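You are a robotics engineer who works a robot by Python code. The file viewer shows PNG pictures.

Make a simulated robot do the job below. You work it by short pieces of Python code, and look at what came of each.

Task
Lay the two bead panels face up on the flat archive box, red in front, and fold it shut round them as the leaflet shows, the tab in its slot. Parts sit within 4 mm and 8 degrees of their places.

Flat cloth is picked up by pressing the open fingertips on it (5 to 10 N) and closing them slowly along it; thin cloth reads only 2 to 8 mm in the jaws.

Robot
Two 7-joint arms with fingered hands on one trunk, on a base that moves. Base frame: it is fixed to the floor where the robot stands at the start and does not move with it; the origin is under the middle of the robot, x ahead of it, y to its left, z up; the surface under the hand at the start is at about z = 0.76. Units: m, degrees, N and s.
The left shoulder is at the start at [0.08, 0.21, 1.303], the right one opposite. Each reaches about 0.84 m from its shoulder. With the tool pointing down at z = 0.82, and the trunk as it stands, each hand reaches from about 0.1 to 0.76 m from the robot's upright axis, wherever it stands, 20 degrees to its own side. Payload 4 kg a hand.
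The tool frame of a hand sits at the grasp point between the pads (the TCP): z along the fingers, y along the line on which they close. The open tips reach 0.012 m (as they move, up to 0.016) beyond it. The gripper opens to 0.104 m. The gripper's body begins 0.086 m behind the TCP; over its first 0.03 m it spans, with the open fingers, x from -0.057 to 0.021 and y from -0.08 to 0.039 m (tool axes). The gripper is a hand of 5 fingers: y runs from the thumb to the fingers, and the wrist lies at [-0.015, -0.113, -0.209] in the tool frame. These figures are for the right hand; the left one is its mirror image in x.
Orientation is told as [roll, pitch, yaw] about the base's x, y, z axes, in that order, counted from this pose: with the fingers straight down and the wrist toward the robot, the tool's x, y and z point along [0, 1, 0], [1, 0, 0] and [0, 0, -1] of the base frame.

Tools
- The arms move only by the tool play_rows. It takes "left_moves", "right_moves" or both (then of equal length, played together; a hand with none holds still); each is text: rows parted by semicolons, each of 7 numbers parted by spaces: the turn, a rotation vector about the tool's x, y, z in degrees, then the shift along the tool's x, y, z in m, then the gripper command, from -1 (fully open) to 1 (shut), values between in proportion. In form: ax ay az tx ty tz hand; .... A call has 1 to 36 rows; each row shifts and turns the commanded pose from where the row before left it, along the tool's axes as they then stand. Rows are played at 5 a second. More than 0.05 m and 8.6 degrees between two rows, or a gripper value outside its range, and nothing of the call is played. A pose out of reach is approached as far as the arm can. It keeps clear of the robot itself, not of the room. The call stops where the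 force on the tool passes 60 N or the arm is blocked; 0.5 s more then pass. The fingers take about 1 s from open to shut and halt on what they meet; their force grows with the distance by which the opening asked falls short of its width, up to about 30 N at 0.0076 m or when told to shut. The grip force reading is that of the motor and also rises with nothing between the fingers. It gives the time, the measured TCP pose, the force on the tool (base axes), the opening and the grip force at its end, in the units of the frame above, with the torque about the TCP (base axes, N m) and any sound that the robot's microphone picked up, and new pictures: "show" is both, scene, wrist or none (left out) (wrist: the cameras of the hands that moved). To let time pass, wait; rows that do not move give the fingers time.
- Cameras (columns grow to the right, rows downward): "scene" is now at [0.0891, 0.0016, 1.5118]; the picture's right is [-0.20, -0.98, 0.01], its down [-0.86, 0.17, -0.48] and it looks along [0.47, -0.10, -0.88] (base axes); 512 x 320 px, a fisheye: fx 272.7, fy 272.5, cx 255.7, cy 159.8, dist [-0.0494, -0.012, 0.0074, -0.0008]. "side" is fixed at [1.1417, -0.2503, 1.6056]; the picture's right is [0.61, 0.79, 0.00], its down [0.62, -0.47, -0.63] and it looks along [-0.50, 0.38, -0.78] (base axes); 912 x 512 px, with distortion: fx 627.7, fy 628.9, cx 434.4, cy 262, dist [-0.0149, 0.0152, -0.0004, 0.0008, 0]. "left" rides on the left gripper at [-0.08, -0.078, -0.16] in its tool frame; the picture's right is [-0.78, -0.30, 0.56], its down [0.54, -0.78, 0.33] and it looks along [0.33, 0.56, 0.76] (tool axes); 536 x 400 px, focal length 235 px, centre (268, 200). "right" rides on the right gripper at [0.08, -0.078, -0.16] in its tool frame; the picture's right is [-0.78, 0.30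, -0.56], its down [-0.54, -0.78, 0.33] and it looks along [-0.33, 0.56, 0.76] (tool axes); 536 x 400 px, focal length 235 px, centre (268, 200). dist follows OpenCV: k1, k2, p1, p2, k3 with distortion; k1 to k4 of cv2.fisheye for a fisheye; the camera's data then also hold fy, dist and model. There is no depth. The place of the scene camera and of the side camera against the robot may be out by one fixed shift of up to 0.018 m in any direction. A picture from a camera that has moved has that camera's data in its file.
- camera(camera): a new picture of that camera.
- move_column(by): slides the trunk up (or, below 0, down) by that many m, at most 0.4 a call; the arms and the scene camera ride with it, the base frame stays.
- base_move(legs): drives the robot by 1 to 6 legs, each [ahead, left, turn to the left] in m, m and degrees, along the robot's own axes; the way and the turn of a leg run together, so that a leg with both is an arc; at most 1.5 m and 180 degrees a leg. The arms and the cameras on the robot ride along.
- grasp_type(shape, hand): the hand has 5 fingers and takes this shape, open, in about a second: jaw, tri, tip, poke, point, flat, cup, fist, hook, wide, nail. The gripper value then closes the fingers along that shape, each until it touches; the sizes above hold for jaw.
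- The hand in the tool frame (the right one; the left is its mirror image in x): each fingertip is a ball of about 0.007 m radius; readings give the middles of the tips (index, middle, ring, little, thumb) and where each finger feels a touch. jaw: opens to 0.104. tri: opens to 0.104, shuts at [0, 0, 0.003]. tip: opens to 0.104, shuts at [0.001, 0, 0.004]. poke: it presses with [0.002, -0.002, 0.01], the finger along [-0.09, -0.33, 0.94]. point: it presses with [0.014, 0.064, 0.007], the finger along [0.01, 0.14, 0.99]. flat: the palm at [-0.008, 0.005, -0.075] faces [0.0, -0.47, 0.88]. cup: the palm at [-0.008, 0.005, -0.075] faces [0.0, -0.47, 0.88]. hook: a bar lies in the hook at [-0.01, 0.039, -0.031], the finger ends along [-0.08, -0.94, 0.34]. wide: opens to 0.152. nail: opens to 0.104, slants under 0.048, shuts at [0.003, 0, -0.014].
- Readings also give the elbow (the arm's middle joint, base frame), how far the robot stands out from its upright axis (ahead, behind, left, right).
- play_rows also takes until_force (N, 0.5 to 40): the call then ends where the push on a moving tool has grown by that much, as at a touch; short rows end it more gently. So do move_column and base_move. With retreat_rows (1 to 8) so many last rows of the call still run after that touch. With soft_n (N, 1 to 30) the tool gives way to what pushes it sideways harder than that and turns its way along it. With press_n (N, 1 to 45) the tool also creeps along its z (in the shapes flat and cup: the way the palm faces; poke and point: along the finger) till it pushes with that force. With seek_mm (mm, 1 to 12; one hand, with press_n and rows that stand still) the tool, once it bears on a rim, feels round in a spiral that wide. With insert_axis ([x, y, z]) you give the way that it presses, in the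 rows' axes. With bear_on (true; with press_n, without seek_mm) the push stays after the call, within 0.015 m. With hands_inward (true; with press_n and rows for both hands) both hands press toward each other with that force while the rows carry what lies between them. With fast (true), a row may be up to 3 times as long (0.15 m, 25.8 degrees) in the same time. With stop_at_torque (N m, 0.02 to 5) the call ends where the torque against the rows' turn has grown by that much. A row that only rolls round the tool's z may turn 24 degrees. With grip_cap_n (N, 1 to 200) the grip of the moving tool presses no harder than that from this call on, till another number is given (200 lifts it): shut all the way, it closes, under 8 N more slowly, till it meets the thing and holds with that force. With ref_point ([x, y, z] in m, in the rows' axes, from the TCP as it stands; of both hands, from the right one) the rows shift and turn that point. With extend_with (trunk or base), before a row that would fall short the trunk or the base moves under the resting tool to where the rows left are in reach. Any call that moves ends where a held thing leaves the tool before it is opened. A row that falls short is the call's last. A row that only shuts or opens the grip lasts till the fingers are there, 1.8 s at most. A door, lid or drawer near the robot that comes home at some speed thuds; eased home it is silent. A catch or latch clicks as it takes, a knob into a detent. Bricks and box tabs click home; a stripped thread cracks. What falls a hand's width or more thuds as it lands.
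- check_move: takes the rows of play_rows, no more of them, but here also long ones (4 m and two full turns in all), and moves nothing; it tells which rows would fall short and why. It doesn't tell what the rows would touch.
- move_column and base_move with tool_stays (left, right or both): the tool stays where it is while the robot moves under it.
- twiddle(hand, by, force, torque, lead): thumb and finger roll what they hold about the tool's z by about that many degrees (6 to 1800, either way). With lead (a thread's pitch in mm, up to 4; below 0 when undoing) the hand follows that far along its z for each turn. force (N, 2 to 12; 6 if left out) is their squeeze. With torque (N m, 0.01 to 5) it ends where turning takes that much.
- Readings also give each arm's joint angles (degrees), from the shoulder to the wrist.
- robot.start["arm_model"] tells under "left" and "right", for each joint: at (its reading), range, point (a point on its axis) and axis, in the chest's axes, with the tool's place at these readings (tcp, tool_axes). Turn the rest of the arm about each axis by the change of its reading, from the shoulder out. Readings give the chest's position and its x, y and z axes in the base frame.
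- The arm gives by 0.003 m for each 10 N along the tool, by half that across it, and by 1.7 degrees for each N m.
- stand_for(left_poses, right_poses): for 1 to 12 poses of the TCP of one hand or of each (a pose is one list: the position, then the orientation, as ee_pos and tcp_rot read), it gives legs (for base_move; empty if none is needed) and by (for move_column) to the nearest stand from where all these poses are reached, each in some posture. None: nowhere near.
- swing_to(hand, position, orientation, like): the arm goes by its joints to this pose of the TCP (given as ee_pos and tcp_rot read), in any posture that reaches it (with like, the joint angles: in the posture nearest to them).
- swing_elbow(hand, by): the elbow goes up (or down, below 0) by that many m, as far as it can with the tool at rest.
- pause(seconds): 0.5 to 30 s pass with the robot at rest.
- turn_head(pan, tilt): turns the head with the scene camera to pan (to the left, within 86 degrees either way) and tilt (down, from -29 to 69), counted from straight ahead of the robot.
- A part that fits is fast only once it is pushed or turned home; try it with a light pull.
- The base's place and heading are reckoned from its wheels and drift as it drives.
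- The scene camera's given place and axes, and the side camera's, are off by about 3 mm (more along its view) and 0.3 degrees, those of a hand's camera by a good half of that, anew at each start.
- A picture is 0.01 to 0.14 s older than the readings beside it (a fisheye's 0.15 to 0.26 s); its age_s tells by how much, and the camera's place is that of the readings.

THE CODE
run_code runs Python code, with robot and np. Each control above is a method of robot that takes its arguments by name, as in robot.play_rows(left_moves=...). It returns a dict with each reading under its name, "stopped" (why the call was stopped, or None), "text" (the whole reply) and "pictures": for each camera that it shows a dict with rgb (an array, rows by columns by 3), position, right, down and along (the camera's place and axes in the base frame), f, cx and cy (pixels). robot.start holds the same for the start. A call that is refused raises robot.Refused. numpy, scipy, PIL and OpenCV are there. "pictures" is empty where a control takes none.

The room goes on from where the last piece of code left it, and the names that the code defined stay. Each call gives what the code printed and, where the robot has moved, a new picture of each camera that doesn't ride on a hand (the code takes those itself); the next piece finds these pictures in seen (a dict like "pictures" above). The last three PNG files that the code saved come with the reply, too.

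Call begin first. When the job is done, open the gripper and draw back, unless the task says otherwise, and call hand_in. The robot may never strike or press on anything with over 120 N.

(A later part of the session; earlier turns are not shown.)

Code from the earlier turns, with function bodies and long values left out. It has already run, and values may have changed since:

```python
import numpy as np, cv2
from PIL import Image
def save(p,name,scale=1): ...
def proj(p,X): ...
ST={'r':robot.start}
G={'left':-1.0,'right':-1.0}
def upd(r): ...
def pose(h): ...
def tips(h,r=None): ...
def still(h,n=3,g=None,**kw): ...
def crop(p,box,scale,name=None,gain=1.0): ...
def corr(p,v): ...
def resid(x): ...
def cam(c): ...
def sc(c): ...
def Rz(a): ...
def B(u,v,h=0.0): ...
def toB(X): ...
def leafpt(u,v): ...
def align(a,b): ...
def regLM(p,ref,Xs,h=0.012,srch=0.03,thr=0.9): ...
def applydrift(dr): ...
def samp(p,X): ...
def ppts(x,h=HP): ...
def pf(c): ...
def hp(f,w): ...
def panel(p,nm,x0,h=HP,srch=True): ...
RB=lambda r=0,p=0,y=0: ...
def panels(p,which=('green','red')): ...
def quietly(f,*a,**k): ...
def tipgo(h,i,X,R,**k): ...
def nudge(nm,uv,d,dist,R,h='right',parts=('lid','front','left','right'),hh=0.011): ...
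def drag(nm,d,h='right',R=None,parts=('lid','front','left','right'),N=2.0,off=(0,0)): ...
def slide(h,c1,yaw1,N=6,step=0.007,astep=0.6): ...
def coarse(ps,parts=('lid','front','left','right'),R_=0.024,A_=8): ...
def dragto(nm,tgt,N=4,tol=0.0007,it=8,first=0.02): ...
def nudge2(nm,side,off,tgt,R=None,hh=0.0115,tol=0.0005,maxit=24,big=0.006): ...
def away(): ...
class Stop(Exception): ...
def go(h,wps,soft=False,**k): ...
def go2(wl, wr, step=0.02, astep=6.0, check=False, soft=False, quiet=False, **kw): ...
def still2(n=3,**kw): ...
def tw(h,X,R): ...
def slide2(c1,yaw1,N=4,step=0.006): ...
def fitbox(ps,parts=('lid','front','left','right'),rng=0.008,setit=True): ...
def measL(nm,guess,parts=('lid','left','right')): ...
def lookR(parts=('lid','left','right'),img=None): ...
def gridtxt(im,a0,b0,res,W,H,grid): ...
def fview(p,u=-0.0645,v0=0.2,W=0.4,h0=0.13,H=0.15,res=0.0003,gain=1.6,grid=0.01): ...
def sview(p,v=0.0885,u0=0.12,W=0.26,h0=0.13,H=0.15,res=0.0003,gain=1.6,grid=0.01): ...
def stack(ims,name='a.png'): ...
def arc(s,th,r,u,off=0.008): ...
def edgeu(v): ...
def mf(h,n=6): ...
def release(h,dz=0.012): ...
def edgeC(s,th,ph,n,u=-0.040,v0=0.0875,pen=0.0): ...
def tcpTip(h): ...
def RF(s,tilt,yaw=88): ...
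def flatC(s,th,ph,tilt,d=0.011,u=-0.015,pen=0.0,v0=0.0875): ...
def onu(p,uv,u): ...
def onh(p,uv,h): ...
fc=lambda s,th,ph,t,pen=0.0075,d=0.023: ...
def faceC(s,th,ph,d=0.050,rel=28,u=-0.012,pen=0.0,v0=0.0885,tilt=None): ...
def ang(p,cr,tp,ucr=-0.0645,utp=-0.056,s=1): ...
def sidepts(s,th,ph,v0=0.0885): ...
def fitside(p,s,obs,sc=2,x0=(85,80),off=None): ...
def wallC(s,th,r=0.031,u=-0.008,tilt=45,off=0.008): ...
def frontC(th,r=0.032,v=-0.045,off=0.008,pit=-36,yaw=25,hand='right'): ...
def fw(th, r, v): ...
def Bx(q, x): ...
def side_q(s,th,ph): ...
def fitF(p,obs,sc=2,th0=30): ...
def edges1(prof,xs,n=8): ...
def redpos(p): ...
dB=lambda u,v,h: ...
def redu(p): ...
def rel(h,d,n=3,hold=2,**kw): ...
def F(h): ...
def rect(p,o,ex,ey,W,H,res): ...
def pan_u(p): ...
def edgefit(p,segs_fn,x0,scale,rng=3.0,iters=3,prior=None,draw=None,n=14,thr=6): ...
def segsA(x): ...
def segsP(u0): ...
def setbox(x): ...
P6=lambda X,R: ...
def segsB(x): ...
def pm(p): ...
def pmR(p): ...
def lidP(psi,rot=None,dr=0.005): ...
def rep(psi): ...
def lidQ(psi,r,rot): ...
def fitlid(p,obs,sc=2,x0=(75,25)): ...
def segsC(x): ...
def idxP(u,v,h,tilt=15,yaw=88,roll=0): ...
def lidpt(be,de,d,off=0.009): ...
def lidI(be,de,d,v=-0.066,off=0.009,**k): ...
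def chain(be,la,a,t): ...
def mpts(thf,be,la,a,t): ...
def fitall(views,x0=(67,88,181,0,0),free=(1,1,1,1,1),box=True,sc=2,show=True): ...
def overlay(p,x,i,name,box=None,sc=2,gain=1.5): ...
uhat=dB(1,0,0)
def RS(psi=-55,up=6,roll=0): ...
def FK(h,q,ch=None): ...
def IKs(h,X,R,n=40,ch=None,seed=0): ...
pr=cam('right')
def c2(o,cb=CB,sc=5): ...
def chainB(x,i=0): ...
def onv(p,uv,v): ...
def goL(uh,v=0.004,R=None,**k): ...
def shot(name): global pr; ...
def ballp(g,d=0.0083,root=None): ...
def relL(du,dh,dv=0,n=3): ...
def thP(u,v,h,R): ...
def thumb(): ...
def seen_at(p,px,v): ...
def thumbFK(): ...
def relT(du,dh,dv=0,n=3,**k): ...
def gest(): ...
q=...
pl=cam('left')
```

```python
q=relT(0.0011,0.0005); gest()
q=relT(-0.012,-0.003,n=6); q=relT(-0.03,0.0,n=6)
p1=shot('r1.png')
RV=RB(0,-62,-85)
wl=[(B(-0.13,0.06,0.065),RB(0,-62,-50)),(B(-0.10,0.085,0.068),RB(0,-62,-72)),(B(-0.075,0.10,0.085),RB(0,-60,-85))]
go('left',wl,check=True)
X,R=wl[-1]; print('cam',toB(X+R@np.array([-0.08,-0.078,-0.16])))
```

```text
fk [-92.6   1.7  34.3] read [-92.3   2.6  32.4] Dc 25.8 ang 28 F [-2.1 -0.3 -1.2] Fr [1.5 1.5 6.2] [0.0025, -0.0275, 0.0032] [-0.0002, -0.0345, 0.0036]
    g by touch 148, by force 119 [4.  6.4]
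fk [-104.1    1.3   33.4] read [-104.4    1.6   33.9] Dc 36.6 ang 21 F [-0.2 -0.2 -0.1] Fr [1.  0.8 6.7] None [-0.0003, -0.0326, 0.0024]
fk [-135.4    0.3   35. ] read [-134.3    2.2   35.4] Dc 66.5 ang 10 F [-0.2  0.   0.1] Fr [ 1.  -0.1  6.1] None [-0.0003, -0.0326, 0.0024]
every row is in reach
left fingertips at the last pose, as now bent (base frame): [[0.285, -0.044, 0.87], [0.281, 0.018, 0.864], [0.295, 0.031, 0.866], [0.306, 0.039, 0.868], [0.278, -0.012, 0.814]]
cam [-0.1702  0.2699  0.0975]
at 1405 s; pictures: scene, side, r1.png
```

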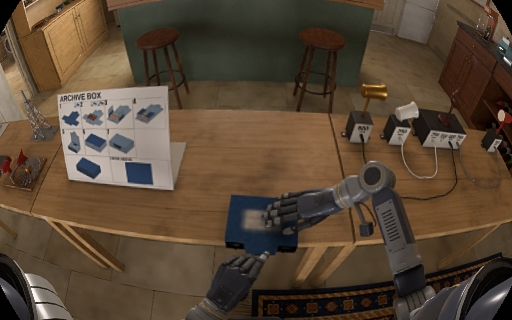

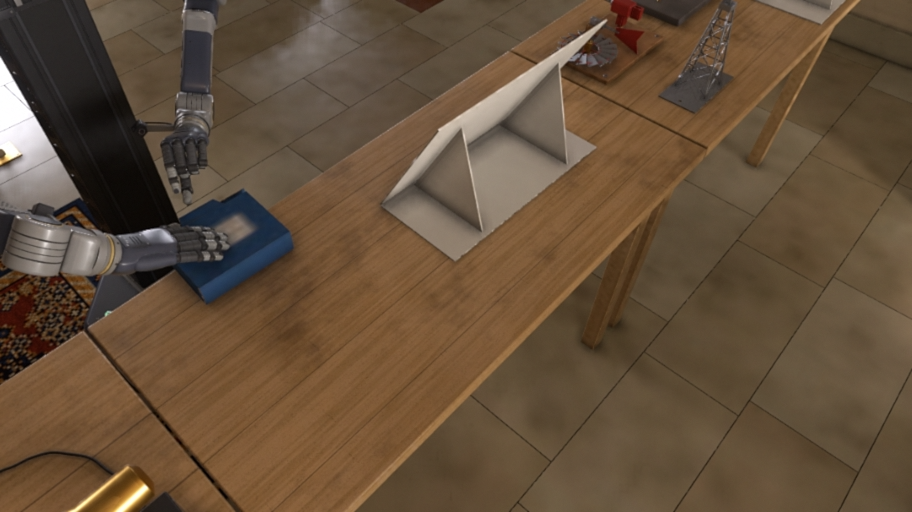

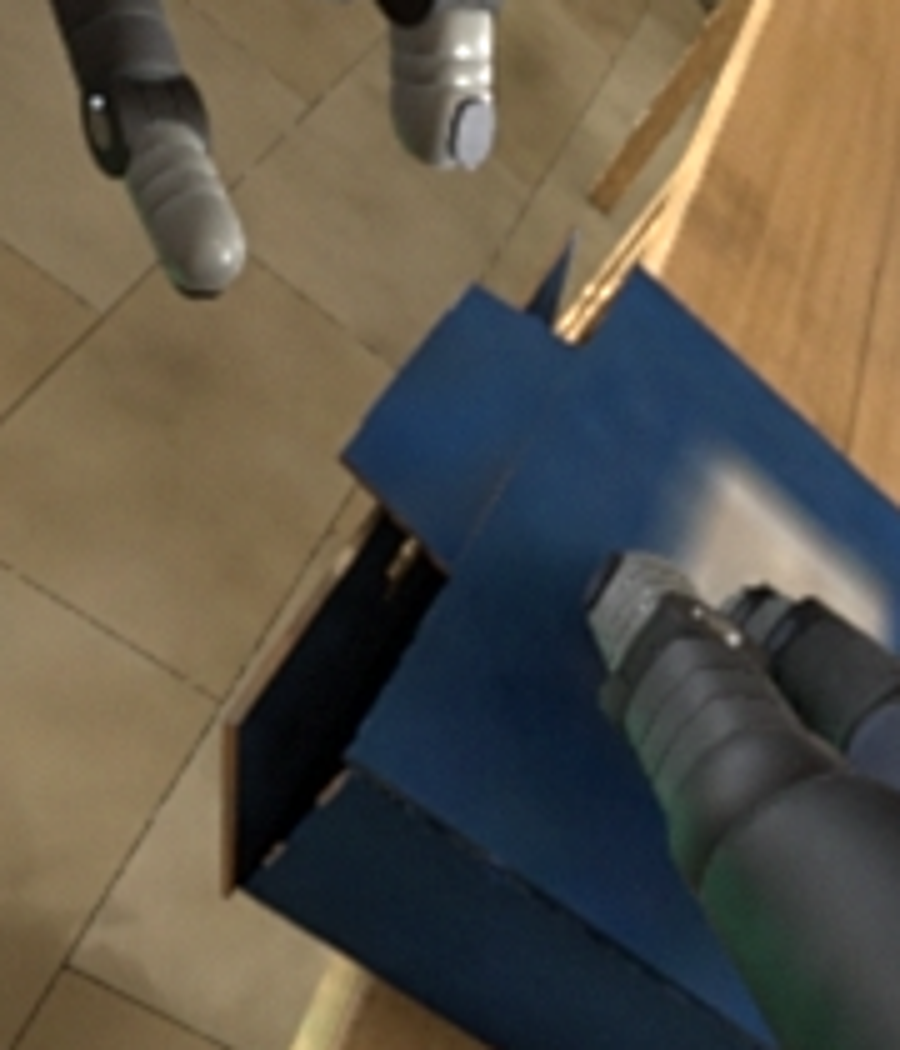

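```python
go('left',wl,quiet=True,step=0.01,astep=5,until_force=3); print(ST['r']['left_joint angles'])
pl=cam('left'); save(pl,'l.png',2)
c=np.array(proj(pl,B(-0.085,0.02,0.03))).ravel().astype(int); print(c); CL=(c[0]-50,c[1]-50,c[0]+50,c[1]+50); crop(pl,CL,9,'l2.png',gain=2.0)
```

```text
[-107.4, -45.0, 67.4, 72.9, -26.8, 74.5, 58.7]
[330 259]
at 1411 s; pictures: scene, side, l.png, l2.png
```

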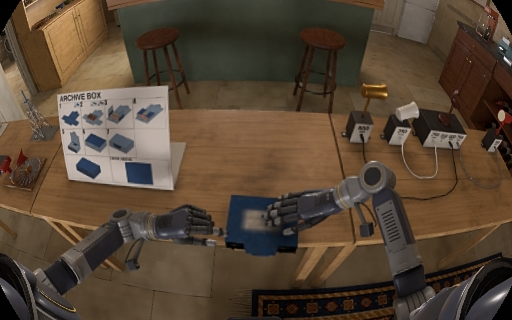

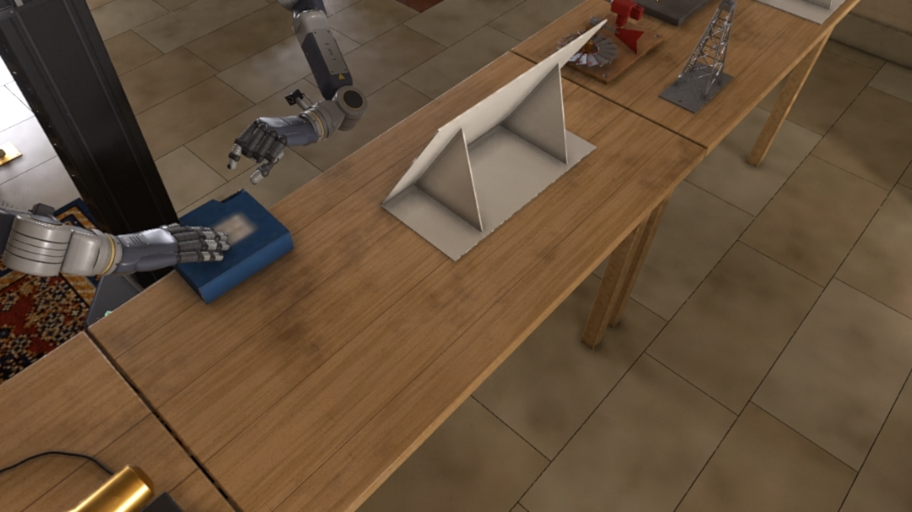

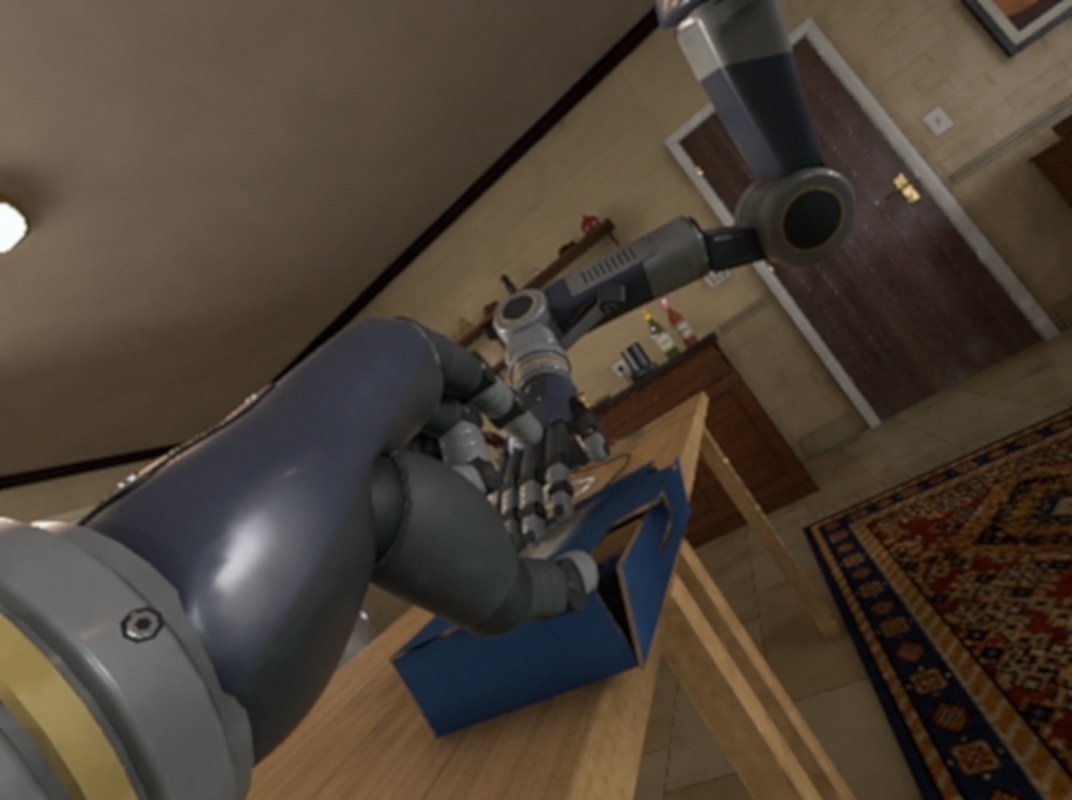

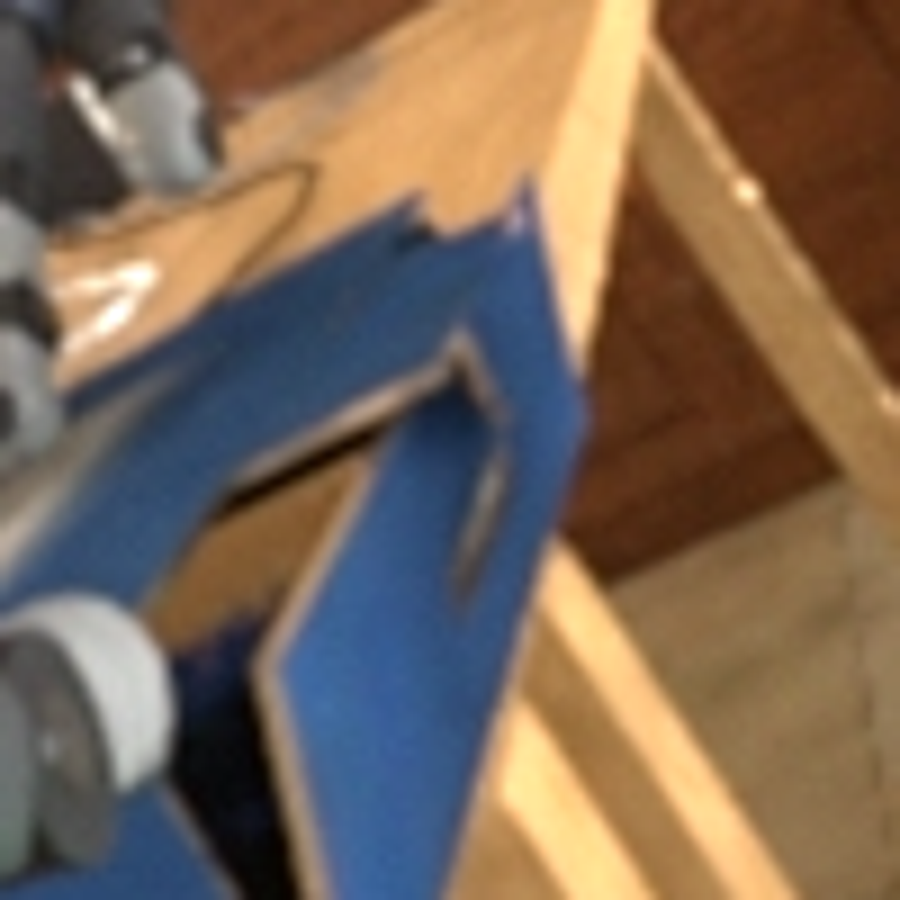

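```python
oL=c2(dict(tal=(222,492),tbl=(446,368),gal=(462,340),gbl=(482,388),gcl=(505,418),wtl=(266,665),wtr=(528,175),lfr=(418,192),bfr=(585,415)),CL,9)
oL.update(bfl=(641,667),brl=(439,736),lrl=(392,659))
oR=c2(dict(bfr=(230,893),wtr=(231,724),wtl=(573,231),lfr=(345,760),lfl=(638,262),tar=(447,574),tal=(579,346),tbr=(339,458),tbl=(474,283)))
xa=fitall([(p1,oR),(pl,oL)],x0=(67,90,180.5,2,100)); print(chainB(xa)); print(chainB(xa,1))
overlay(pl,xa,1,'l.png',CL,9,gain=2.0)
```

```text
box [-0.6 -1.3  0.1] front 68.6 back 87.9 lid 180.1 tab 2.2 tongue 99.9 cam off [-0.1  0.4 -1.   0.1 -0.4 -2.5] rms 0.58
{'wt': array([-82.7,  -0.9,  40.7]), 'lf': array([-67. ,  -0.9,  46.2]), 'tb': array([-93.2,  -0.9,  45.1]), 'gc': array([-90.1,  -0.9,  31.3]), 'sa': array([-72.7,  -0.9,  15.1]), 'sb': array([-75.2,  -0.9,  21.6])}
{'wt': array([-82.7,  -1.8,  39.1]), 'lf': array([-66.9,  -1.8,  44.6]), 'tb': array([-93.1,  -1.8,  43.6]), 'gc': array([-90.1,  -1.8,  29.7]), 'sa': array([-72.6,  -1.8,  13.5]), 'sb': array([-75.2,  -1.8,  20. ])}
at 1411 s; pictures: l.png
```

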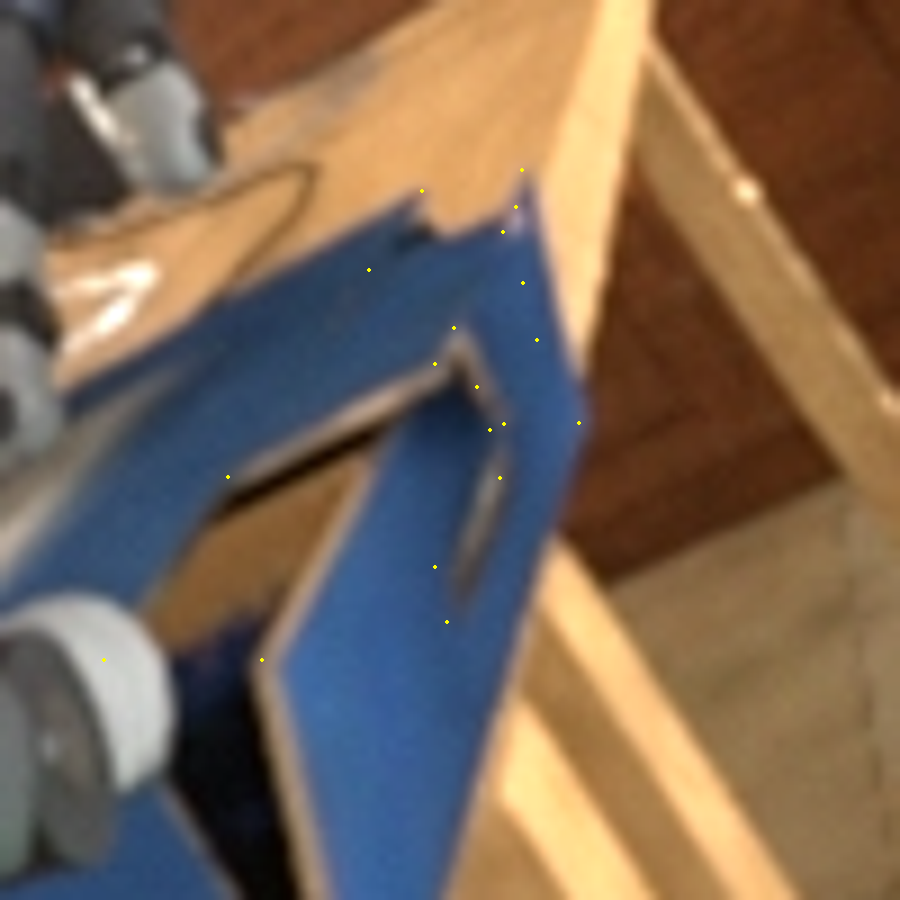

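```python
def bearR(n=7):
    X,R=pose('right'); return still('right',8,press_n=n,bear_on=True,insert_axis=[float(a) for a in R.T@np.array([0,0,-1.0])])
for k in range(2):
    r=rel('right',dB(-0.0022,0,0),4,3); print(F('right'))
r=bearR(7); print(F('right'),np.round(toB(tips('right')[1]),4))
p1=shot('r1.png')
Tt=np.array([-0.0004,-0.038,0.0025]); It=np.array([-0.0002,0.037,0.0043]); DTI=np.linalg.norm(It-Tt)
def two(T,I2,el=52,vT=0.064):
    dv=np.sqrt(DTI**2-(I2[0]-T[0])**2-(I2[1]-T[1])**2)
    Tw=B(T[0],vT,T[1]); Iw=B(I2[0],vT-dv,I2[1]); y=(Iw-Tw)/DTI
    zp=uhat*np.cos(np.radians(el))-np.array([0,0,np.sin(np.radians(el))]); z=zp-y*(zp@y); z/=np.linalg.norm(z)
    Rw=np.stack([np.cross(y,z),y,z],1)
    yt=(It-Tt)/DTI; zt=np.array([0,0,1.0]); zt=zt-yt*(zt@yt); zt/=np.linalg.norm(zt); Rt=np.stack([np.cross(yt,zt),yt,zt],1)
    R=Rw@Rt.T; return Tw-R@Tt,R
HG=np.array([-0.0700,0.0457])
def flapI(a,r=0.0195,off=0.0082):
    a=np.radians(a); return HG+r*np.array([-np.cos(a),-np.sin(a)])+off*np.array([-np.sin(a),np.cos(a)])
TW=np.array([-0.0755,0.033])
for el in (52,40,65):
    wl=[two((-0.13,0.06),(-0.13,0.085),el),two((-0.098,0.03),(-0.10,0.062),el),two(TW,(-0.091,0.058),el)]+[two(TW,flapI(a),el) for a in (20,45,65,90)]
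    print(el,[s[:3] for s in IKs('left',*wl[4],n=8)])
    go('left',wl,check=True)
print(ST['r']['left_joint angles'])
```

```text
[ 1.42 -0.21  5.73]
[1.91 0.94 5.7 ]
[ 1.28 -0.21  7.02] [ 0.001  -0.0058  0.0509]
52 [(32, [-49.0, -20.0, 27.0, 115.0, -130.0, 60.0, 77.0], [-0.45, 0.28, 0.15]), (18, [77.0, 45.0, -129.0, 115.0, -130.0, 31.0, 109.0], [-0.34, 0.42, 0.22]), (32, [-16.0, -17.0, 3.0, 115.0, 47.0, -68.0, -111.0], [-0.46, 0.22, 0.14]), (32, [-48.0, -19.0, 26.0, 115.0, 50.0, -60.0, -104.0], [-0.45, 0.27, 0.15]), (32, [-31.0, -17.0, 14.0, 115.0, 48.0, -65.0, -108.0], [-0.46, 0.25, 0.14])]
every row is in reach
left fingertips at the last pose, as now bent (base frame): [[0.293, -0.129, 0.789], [0.266, -0.098, 0.837], [0.273, -0.096, 0.854], [0.279, -0.096, 0.866], [0.288, -0.064, 0.794]]
40 [(33, [-36.0, -26.0, 14.0, 114.0, -122.0, 46.0, 57.0], [-0.49, 0.28, 0.16]), (5, [88.0, 44.0, -142.0, 114.0, -136.0, 17.0, 100.0], [-0.38, 0.42, 0.22]), (33, [-21.0, -25.0, 5.0, 114.0, 56.0, -52.0, -128.0], [-0.5, 0.24, 0.16]), (33, [-47.0, -28.0, 21.0, 114.0, 58.0, -42.0, -119.0], [-0.48, 0.3, 0.17])]
every row is in reach
left fingertips at the last pose, as now bent (base frame): [[0.293, -0.129, 0.789], [0.257, -0.099, 0.831], [0.261, -0.097, 0.849], [0.264, -0.097, 0.863], [0.288, -0.065, 0.795]]
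65 [(30, [-56.0, -8.0, 39.0, 111.0, -134.0, 79.0, 87.0], [-0.41, 0.24, 0.13]), (32, [67.0, 44.0, -115.0, 111.0, -118.0, 47.0, 112.0], [-0.31, 0.41, 0.21]), (34, [-41.0, -7.0, 25.0, 111.0, 44.0, -81.0, -95.0], [-0.41, 0.23, 0.13]), (32, [-15.0, -6.0, 2.0, 111.0, 43.0, -83.0, -97.0], [-0.41, 0.21, 0.13])]
every row is in reach
left fingertips at the last pose, as now bent (base frame): [[0.292, -0.129, 0.789], [0.277, -0.098, 0.841], [0.288, -0.096, 0.856], [0.296, -0.095, 0.867], [0.287, -0.065, 0.794]]
[-107.4, -45.0, 67.4, 72.9, -26.7, 74.4, 58.6]
at 1416 s; pictures: scene, side, r1.png
```

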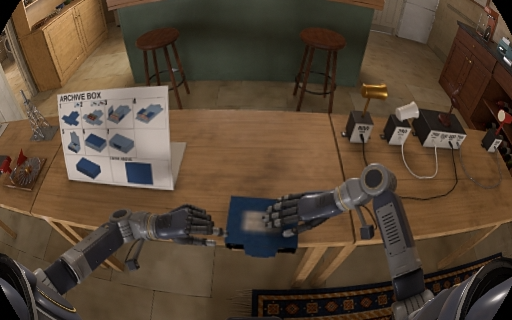

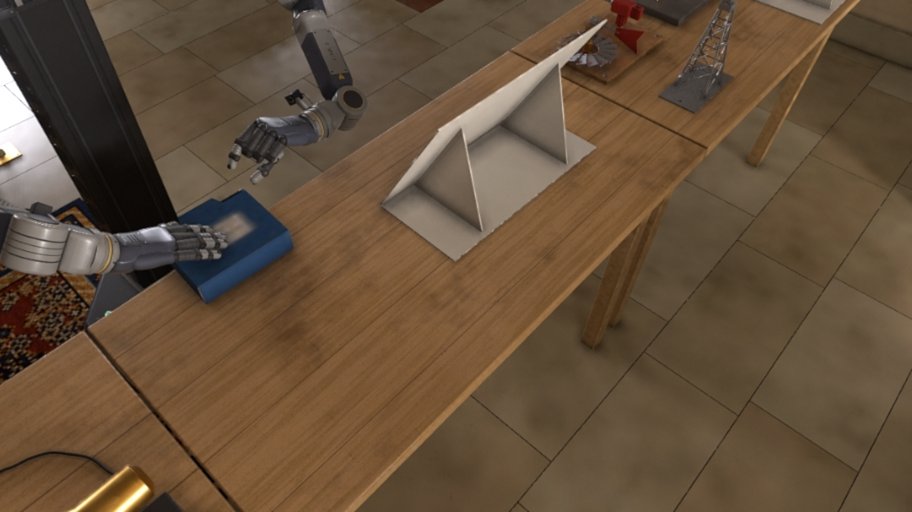

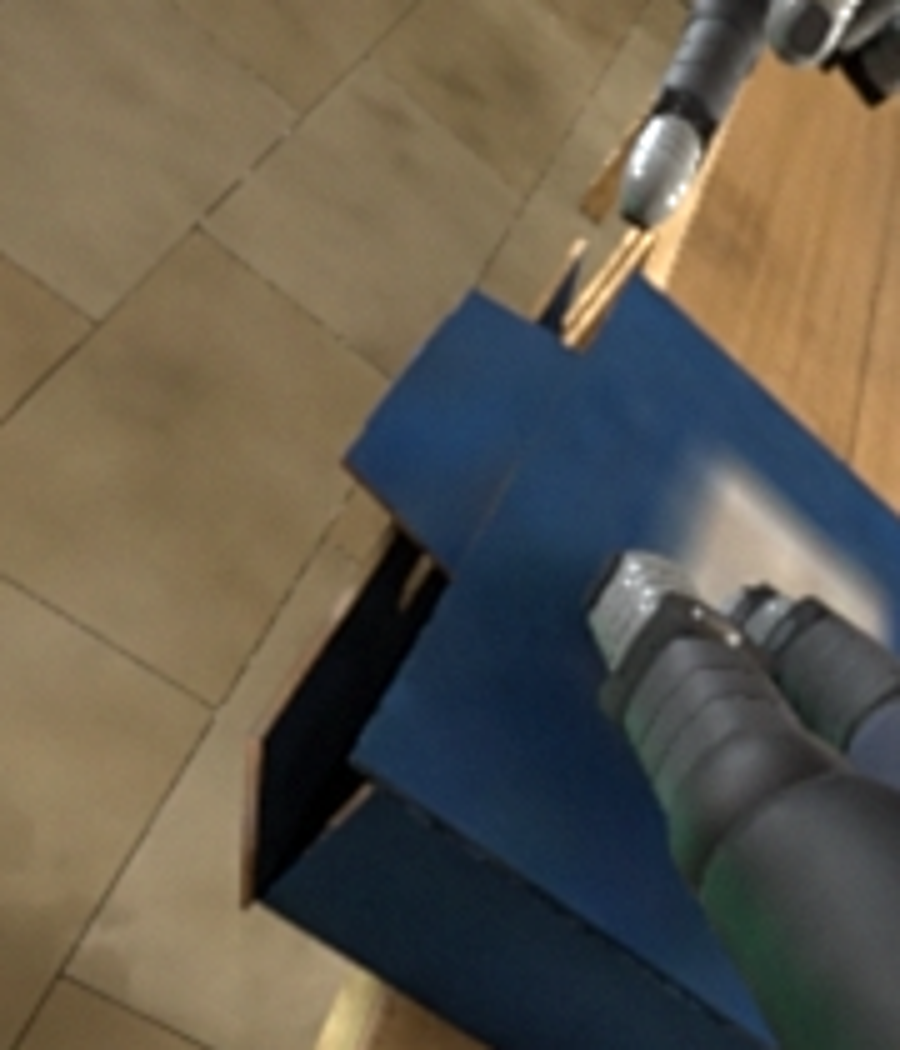

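```python
G['left']=1-2*0.061/0.104
X,R=pose('left')
go('left',[(X+dB(-0.04,0.0,0.0),R)],quiet=True,soft=True,step=0.01)
r=still('left',4); ft=r['left_fingertips']; Tt=np.array(ft[4]); It=np.array(ft[0]); DTI=np.linalg.norm(It-Tt); print(Tt,It,DTI)
go('left',[two((-0.135,0.06),(-0.135,0.085)),two((-0.115,0.035),(-0.112,0.066)),two((-0.098,0.03),(-0.098,0.063))],quiet=True,step=0.008,astep=4,until_force=3)
r=still('left',4); print(r['left_joint angles'],np.round(toB(tips('left')[0])*1000,1),np.round(toB(tips('left')[4])*1000,1),F('left'),r['right_mean force'])
CB=(130,10,340,230)
def shot(name):
    global pr
    pr=cam('right'); crop(pr,CB,4,name,gain=1.6); return pr
p1=shot('r1.png'); pl=cam('left'); save(pl,'l.png',2)
```

```text
[-0.0006 -0.0378  0.0036] [0.0001 0.0365 0.0044] 0.07430760391776874
[-74.5, -39.7, 31.8, 109.4, -76.7, 18.0, 53.3] [-97.1  -3.2  62. ] [-96.8  63.3  28.8] [-0.15  0.13  0.11] [0.69, 1.04, 7.19]
at 1425 s; pictures: scene, side, r1.png, l.png
```

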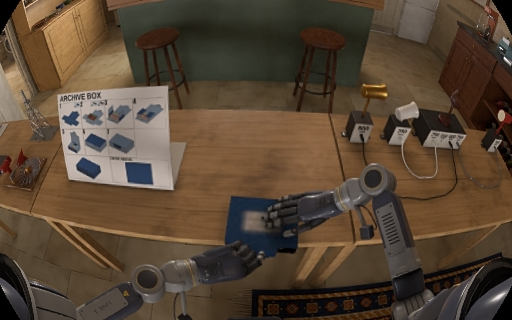

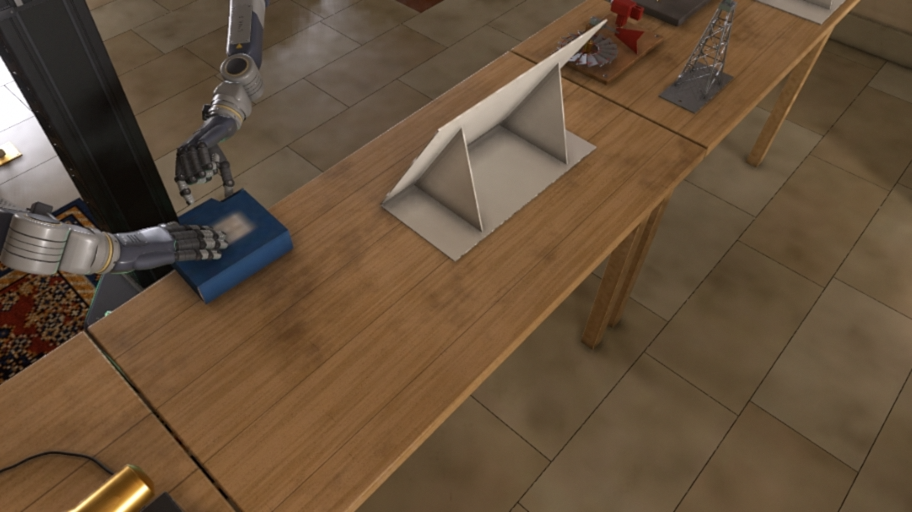

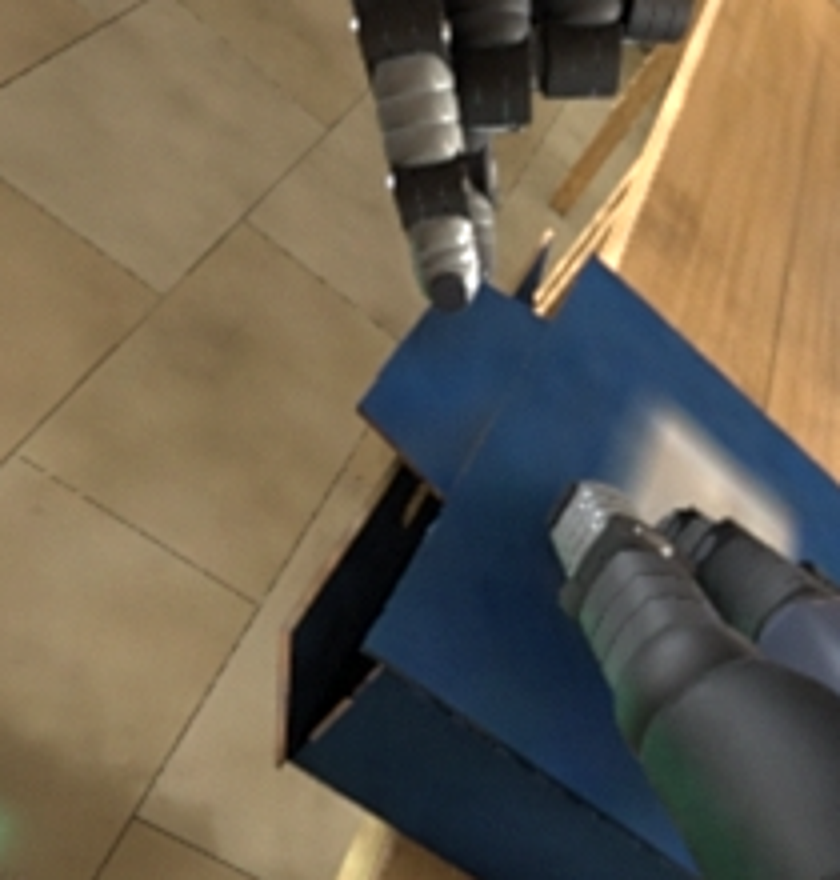

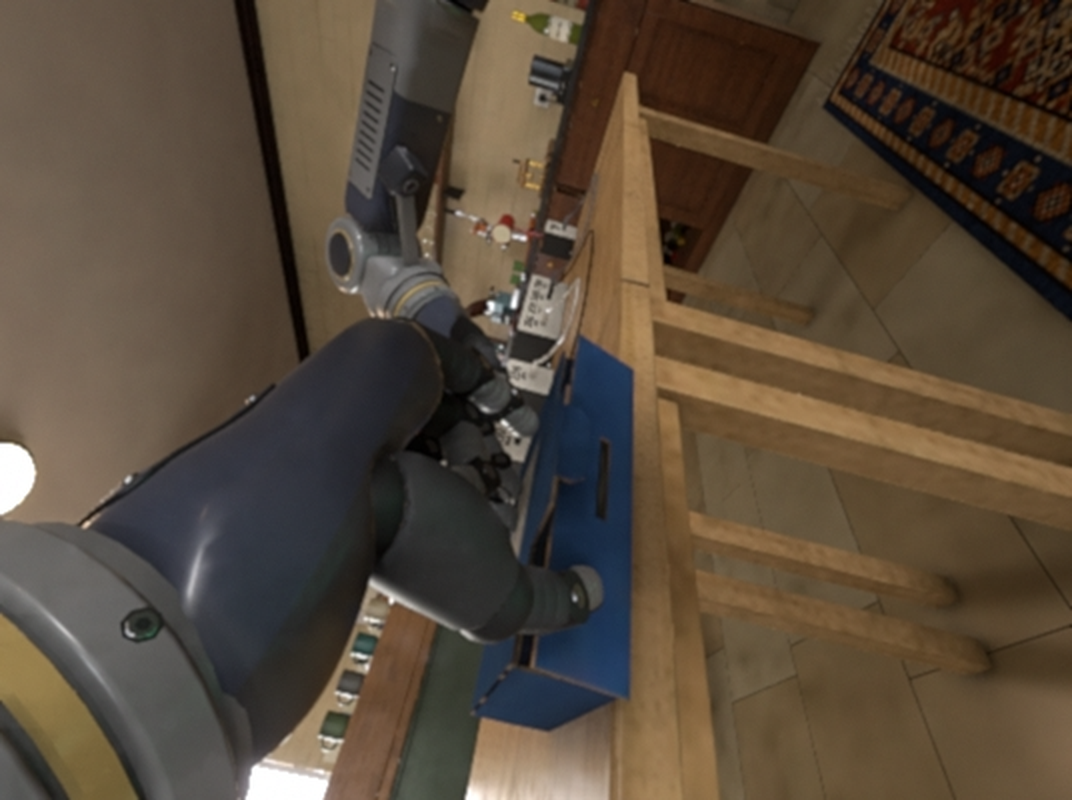

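```python
r=robot.pause(seconds=0.5)
print(r['text'])
```

```text
t: 1425.5
left_ee_pos: [0.2661, -0.0958, 0.8094]
left_tcp_rot: [41.7, -26.6, -84.2]
left_wrist_force: [-0.4, -0.2, -0.4]
left_mean force: [0.01, 0.15, -0.45]
left_moment: [-0.02, 0.01, -0.02]
left_width: 0.062
left_grasp_force: 0.0
left_shape: tip
left_fingertips: [[0.0001, 0.0365, 0.0044], [0.0085, -0.0038, -0.047], [0.0256, -0.0068, -0.0551], [0.0376, -0.0085, -0.0616], [-0.0006, -0.0378, 0.0036]]
left_joint angles: [-74.5, -39.7, 31.8, 109.4, -76.7, 18.0, 53.4]
left_elbow: [-0.1214, 0.2081, 0.9707]
right_ee_pos: [0.3732, -0.224, 0.7859]
right_tcp_rot: [0.1, -4.2, 97.5]
right_wrist_force: [1.2, -0.3, 7.0]
right_mean force: [0.43, 0.9, 7.16]
right_still pressing with: 7
right_moment: [0.75, 0.03, -0.07]
right_width: 0.0
right_grasp_force: 0.0
right_shape: flat
right_fingertips: [[0.0114, 0.0958, -0.0244], [-0.01, 0.1057, -0.0192], [-0.0333, 0.0973, -0.0233], [-0.055, 0.0761, -0.0361], [0.0396, 0.0557, -0.0472]]
right_touch: [-, [-0.0104, 0.1056, -0.0148], -, -, -]
right_joint angles: [57.4, 25.9, -65.0, 87.9, 64.8, -87.9, -74.7]
right_elbow: [0.1369, -0.4791, 0.9179]
trunk travel left (down, up): [-0.563, 0.277]
robot x, y, heading: [-0.0549, -0.1883, 11.2]
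stands out: [0.483, 0.27, 0.5, 0.369]
chest position: [-0.0624, -0.1645, 1.1913]
chest axes: [[0.98, 0.199, -0.001], [-0.1989, 0.9798, -0.0208], [-0.0031, 0.0206, 0.9998]]
head pan, tilt: [-0.1, 50.0]
stops so far: 1
at 1425 s; pictures: scene, side
```

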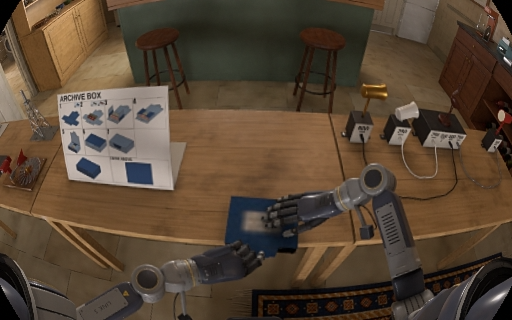

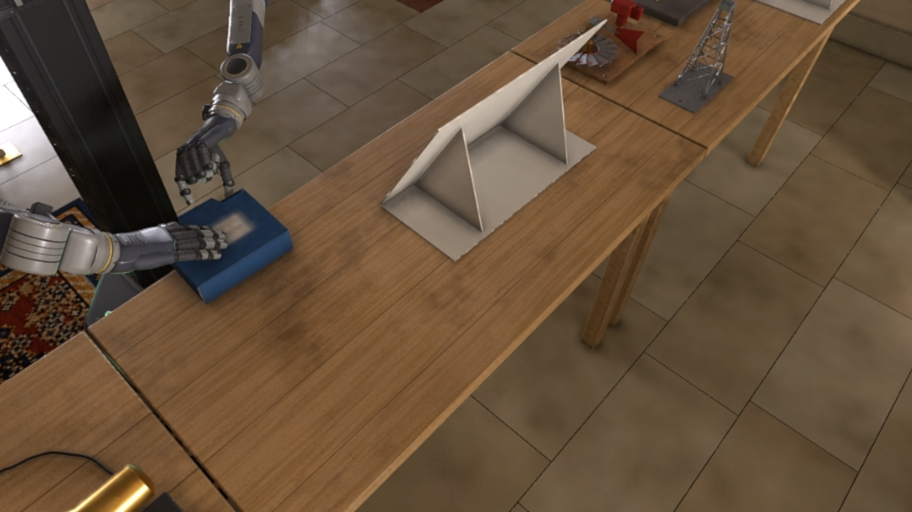

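```python
upd(r)
pl=cam('left'); save(pl,'l.png',2)
shot('r.png')
print([np.round(toB(t)*1000,1) for t in tips('left')])
print(TW,HG,[np.round(flapI(a)*1000,1) for a in (0,20,45,55,65,75,90)])
```

```text
[array([-97.2,  -3.1,  61.9]), array([-124. ,   53.2,   83.1]), array([-116.4,   63.5,   97.4]), array([-111.6,   70.7,  108.1]), array([-96.9,  63.4,  28.7])]
[-0.0755  0.033 ] [-0.07    0.0457] [array([-89.5,  53.9]), array([-91.1,  46.7]), array([-89.6,  37.7]), array([-87.9,  34.4]), array([-85.7,  31.5]), array([-83.,  29.]), array([-78.2,  26.2])]
at 1425 s; pictures: l.png, r.png
```

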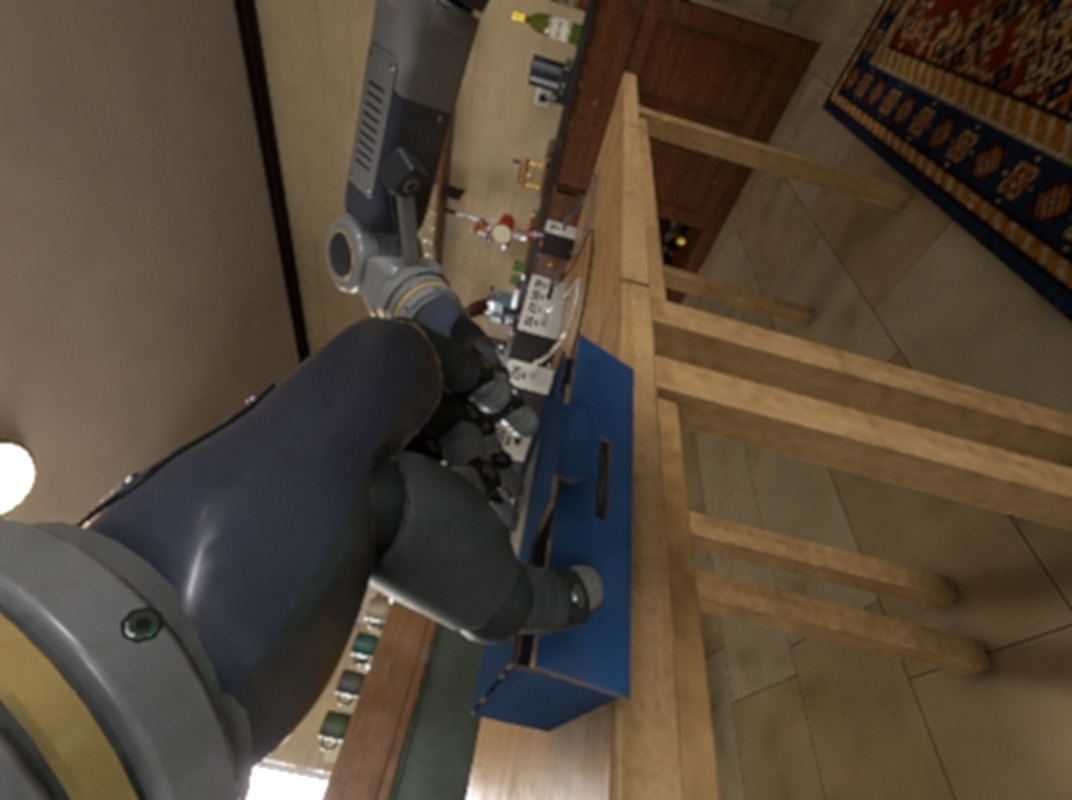

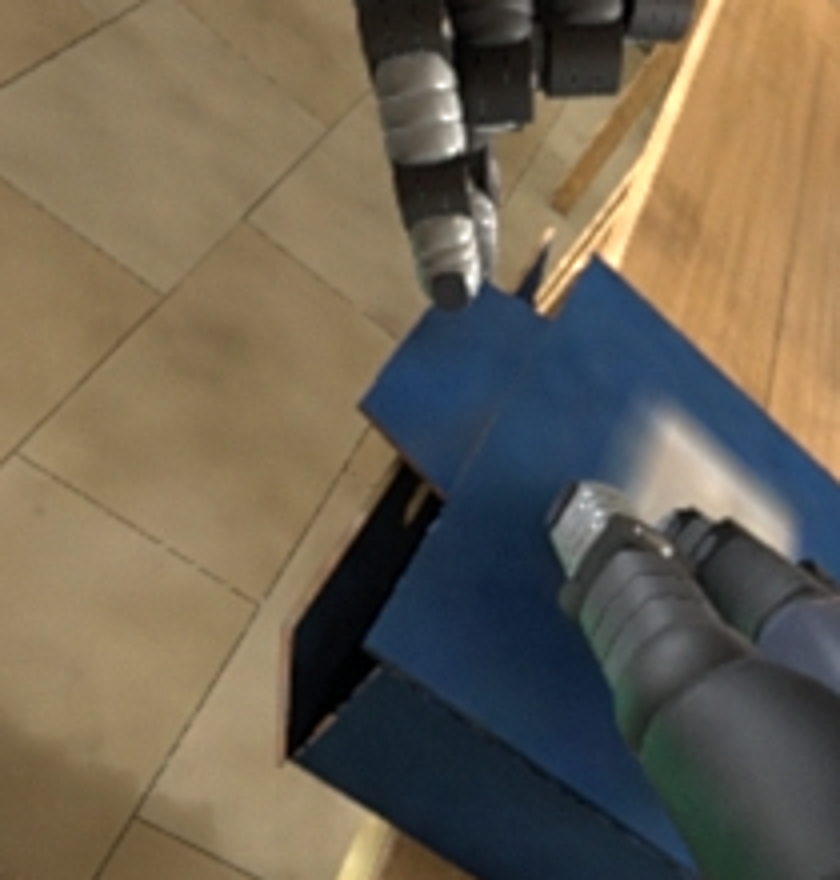

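```python
def rep(r):
    print('F L',np.round(r.get('left_mean force',r['left_wrist_force']),2),'R',np.round(r.get('right_mean force',r['right_wrist_force']),2),'stopped',r['stopped'])
    t=tips('left'); print('idx',np.round(toB(t[0])*1000,1),'thumb',np.round(toB(t[4])*1000,1),'joints',r['left_joint angles'], 'touch',r.get('left_touch'))
    for l in r['text'].split('\n'):
        if any(k in l.lower() for k in ('sound','click','hear','still pressing')): print('>>',l)
def lv(name,box=(190,150,370,380),sc=4,gain=1.5):
    global pl
    pl=cam('left')
    a=crop(pl,box,sc,None,gain)
    Image.fromarray(a).rotate(-90,expand=True).save(name)
    return pl
X,R=two((-0.085,0.032),(-0.094,0.060))
r=go('left',[(X,R)],step=0.003,astep=2,quiet=True); rep(r)
r=still('left',3); rep(r)
lv('l.png'); shot('r.png');
```

```text
F L [-1.4 -0.9 -0.3] R [0.1 1.1 6.6] stopped None
idx [-94.   -4.5  60.8] thumb [-85.3  63.9  33.1] joints [-86.4, -41.0, 42.6, 108.8, -85.9, 23.7, 65.5] touch [None, None, None, None, [0.0051, -0.0408, 0.0112]]
>> right_still pressing with: 7
F L [-0.52  0.1   0.1 ] R [ 0.34 -0.02  6.83] stopped None
idx [-94.2  -4.8  61.2] thumb [-85.   64.8  33.5] joints [-86.3, -41.0, 42.6, 108.9, -85.9, 23.7, 65.5] touch [None, None, None, None, [0.0061, -0.0419, 0.0124]]
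>> right_still pressing with: 7
at 1428 s; pictures: scene, side, l.png, r.png
```

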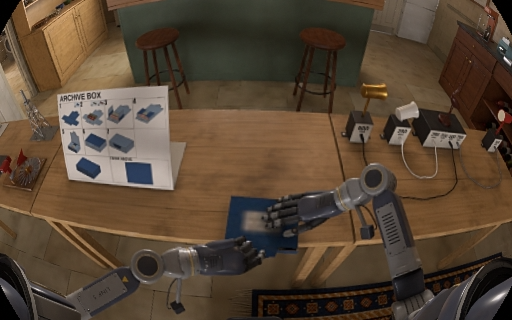

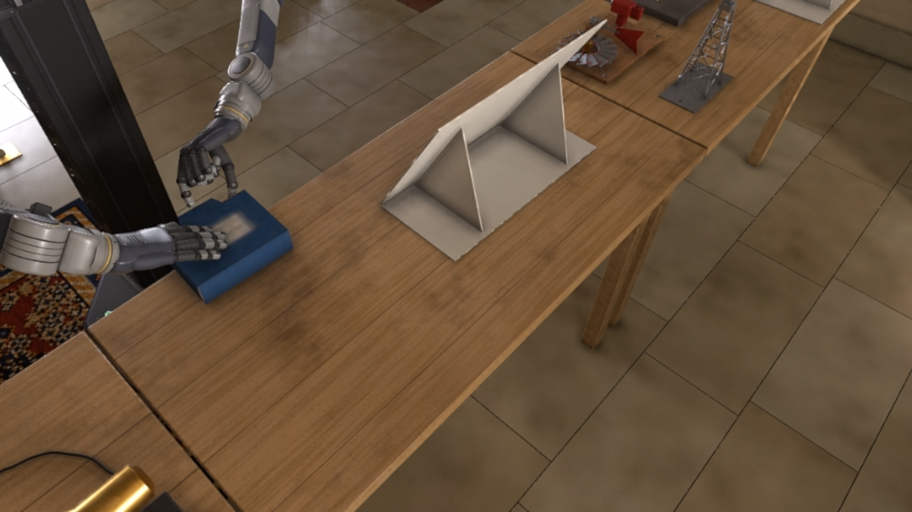

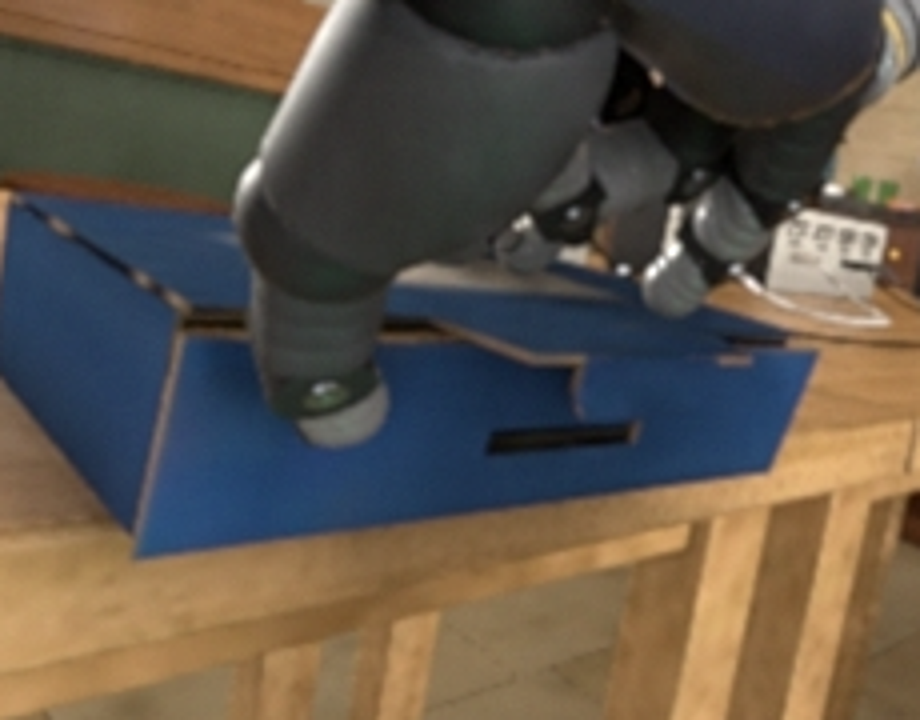

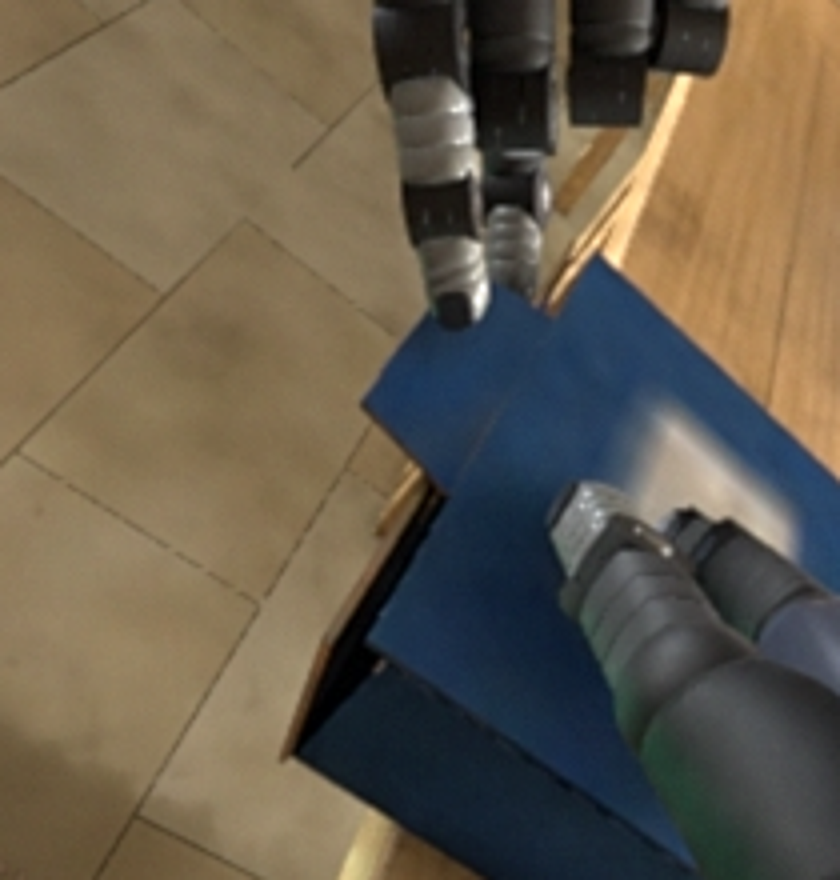

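```python
X,R=two((-0.079,0.033),(-0.092,0.059))
r=go('left',[(X,R)],step=0.002,astep=1.5,quiet=True); rep(r)
r=still('left',3); rep(r)
lv('l.png'); shot('r.png');
```

```text
F L [-1.3 -0.6  0.1] R [0.  1.1 5.8] stopped None
idx [-92.8  -2.6  58.5] thumb [-80.   66.4  32.1] joints [-89.9, -41.0, 47.1, 107.6, -85.6, 28.1, 65.6] touch [None, None, None, None, [0.0052, -0.0418, 0.0107]]
>> right_still pressing with: 7
F L [-1.18 -0.33  0.24] R [0.63 0.38 6.34] stopped None
idx [-92.9  -2.8  58.5] thumb [-80.1  66.3  32.2] joints [-89.8, -41.0, 47.0, 107.5, -85.6, 28.1, 65.6] touch [None, None, None, None, [0.0058, -0.0407, 0.0104]]
>> right_still pressing with: 7
at 1430 s; pictures: scene, side, l.png, r.png
```

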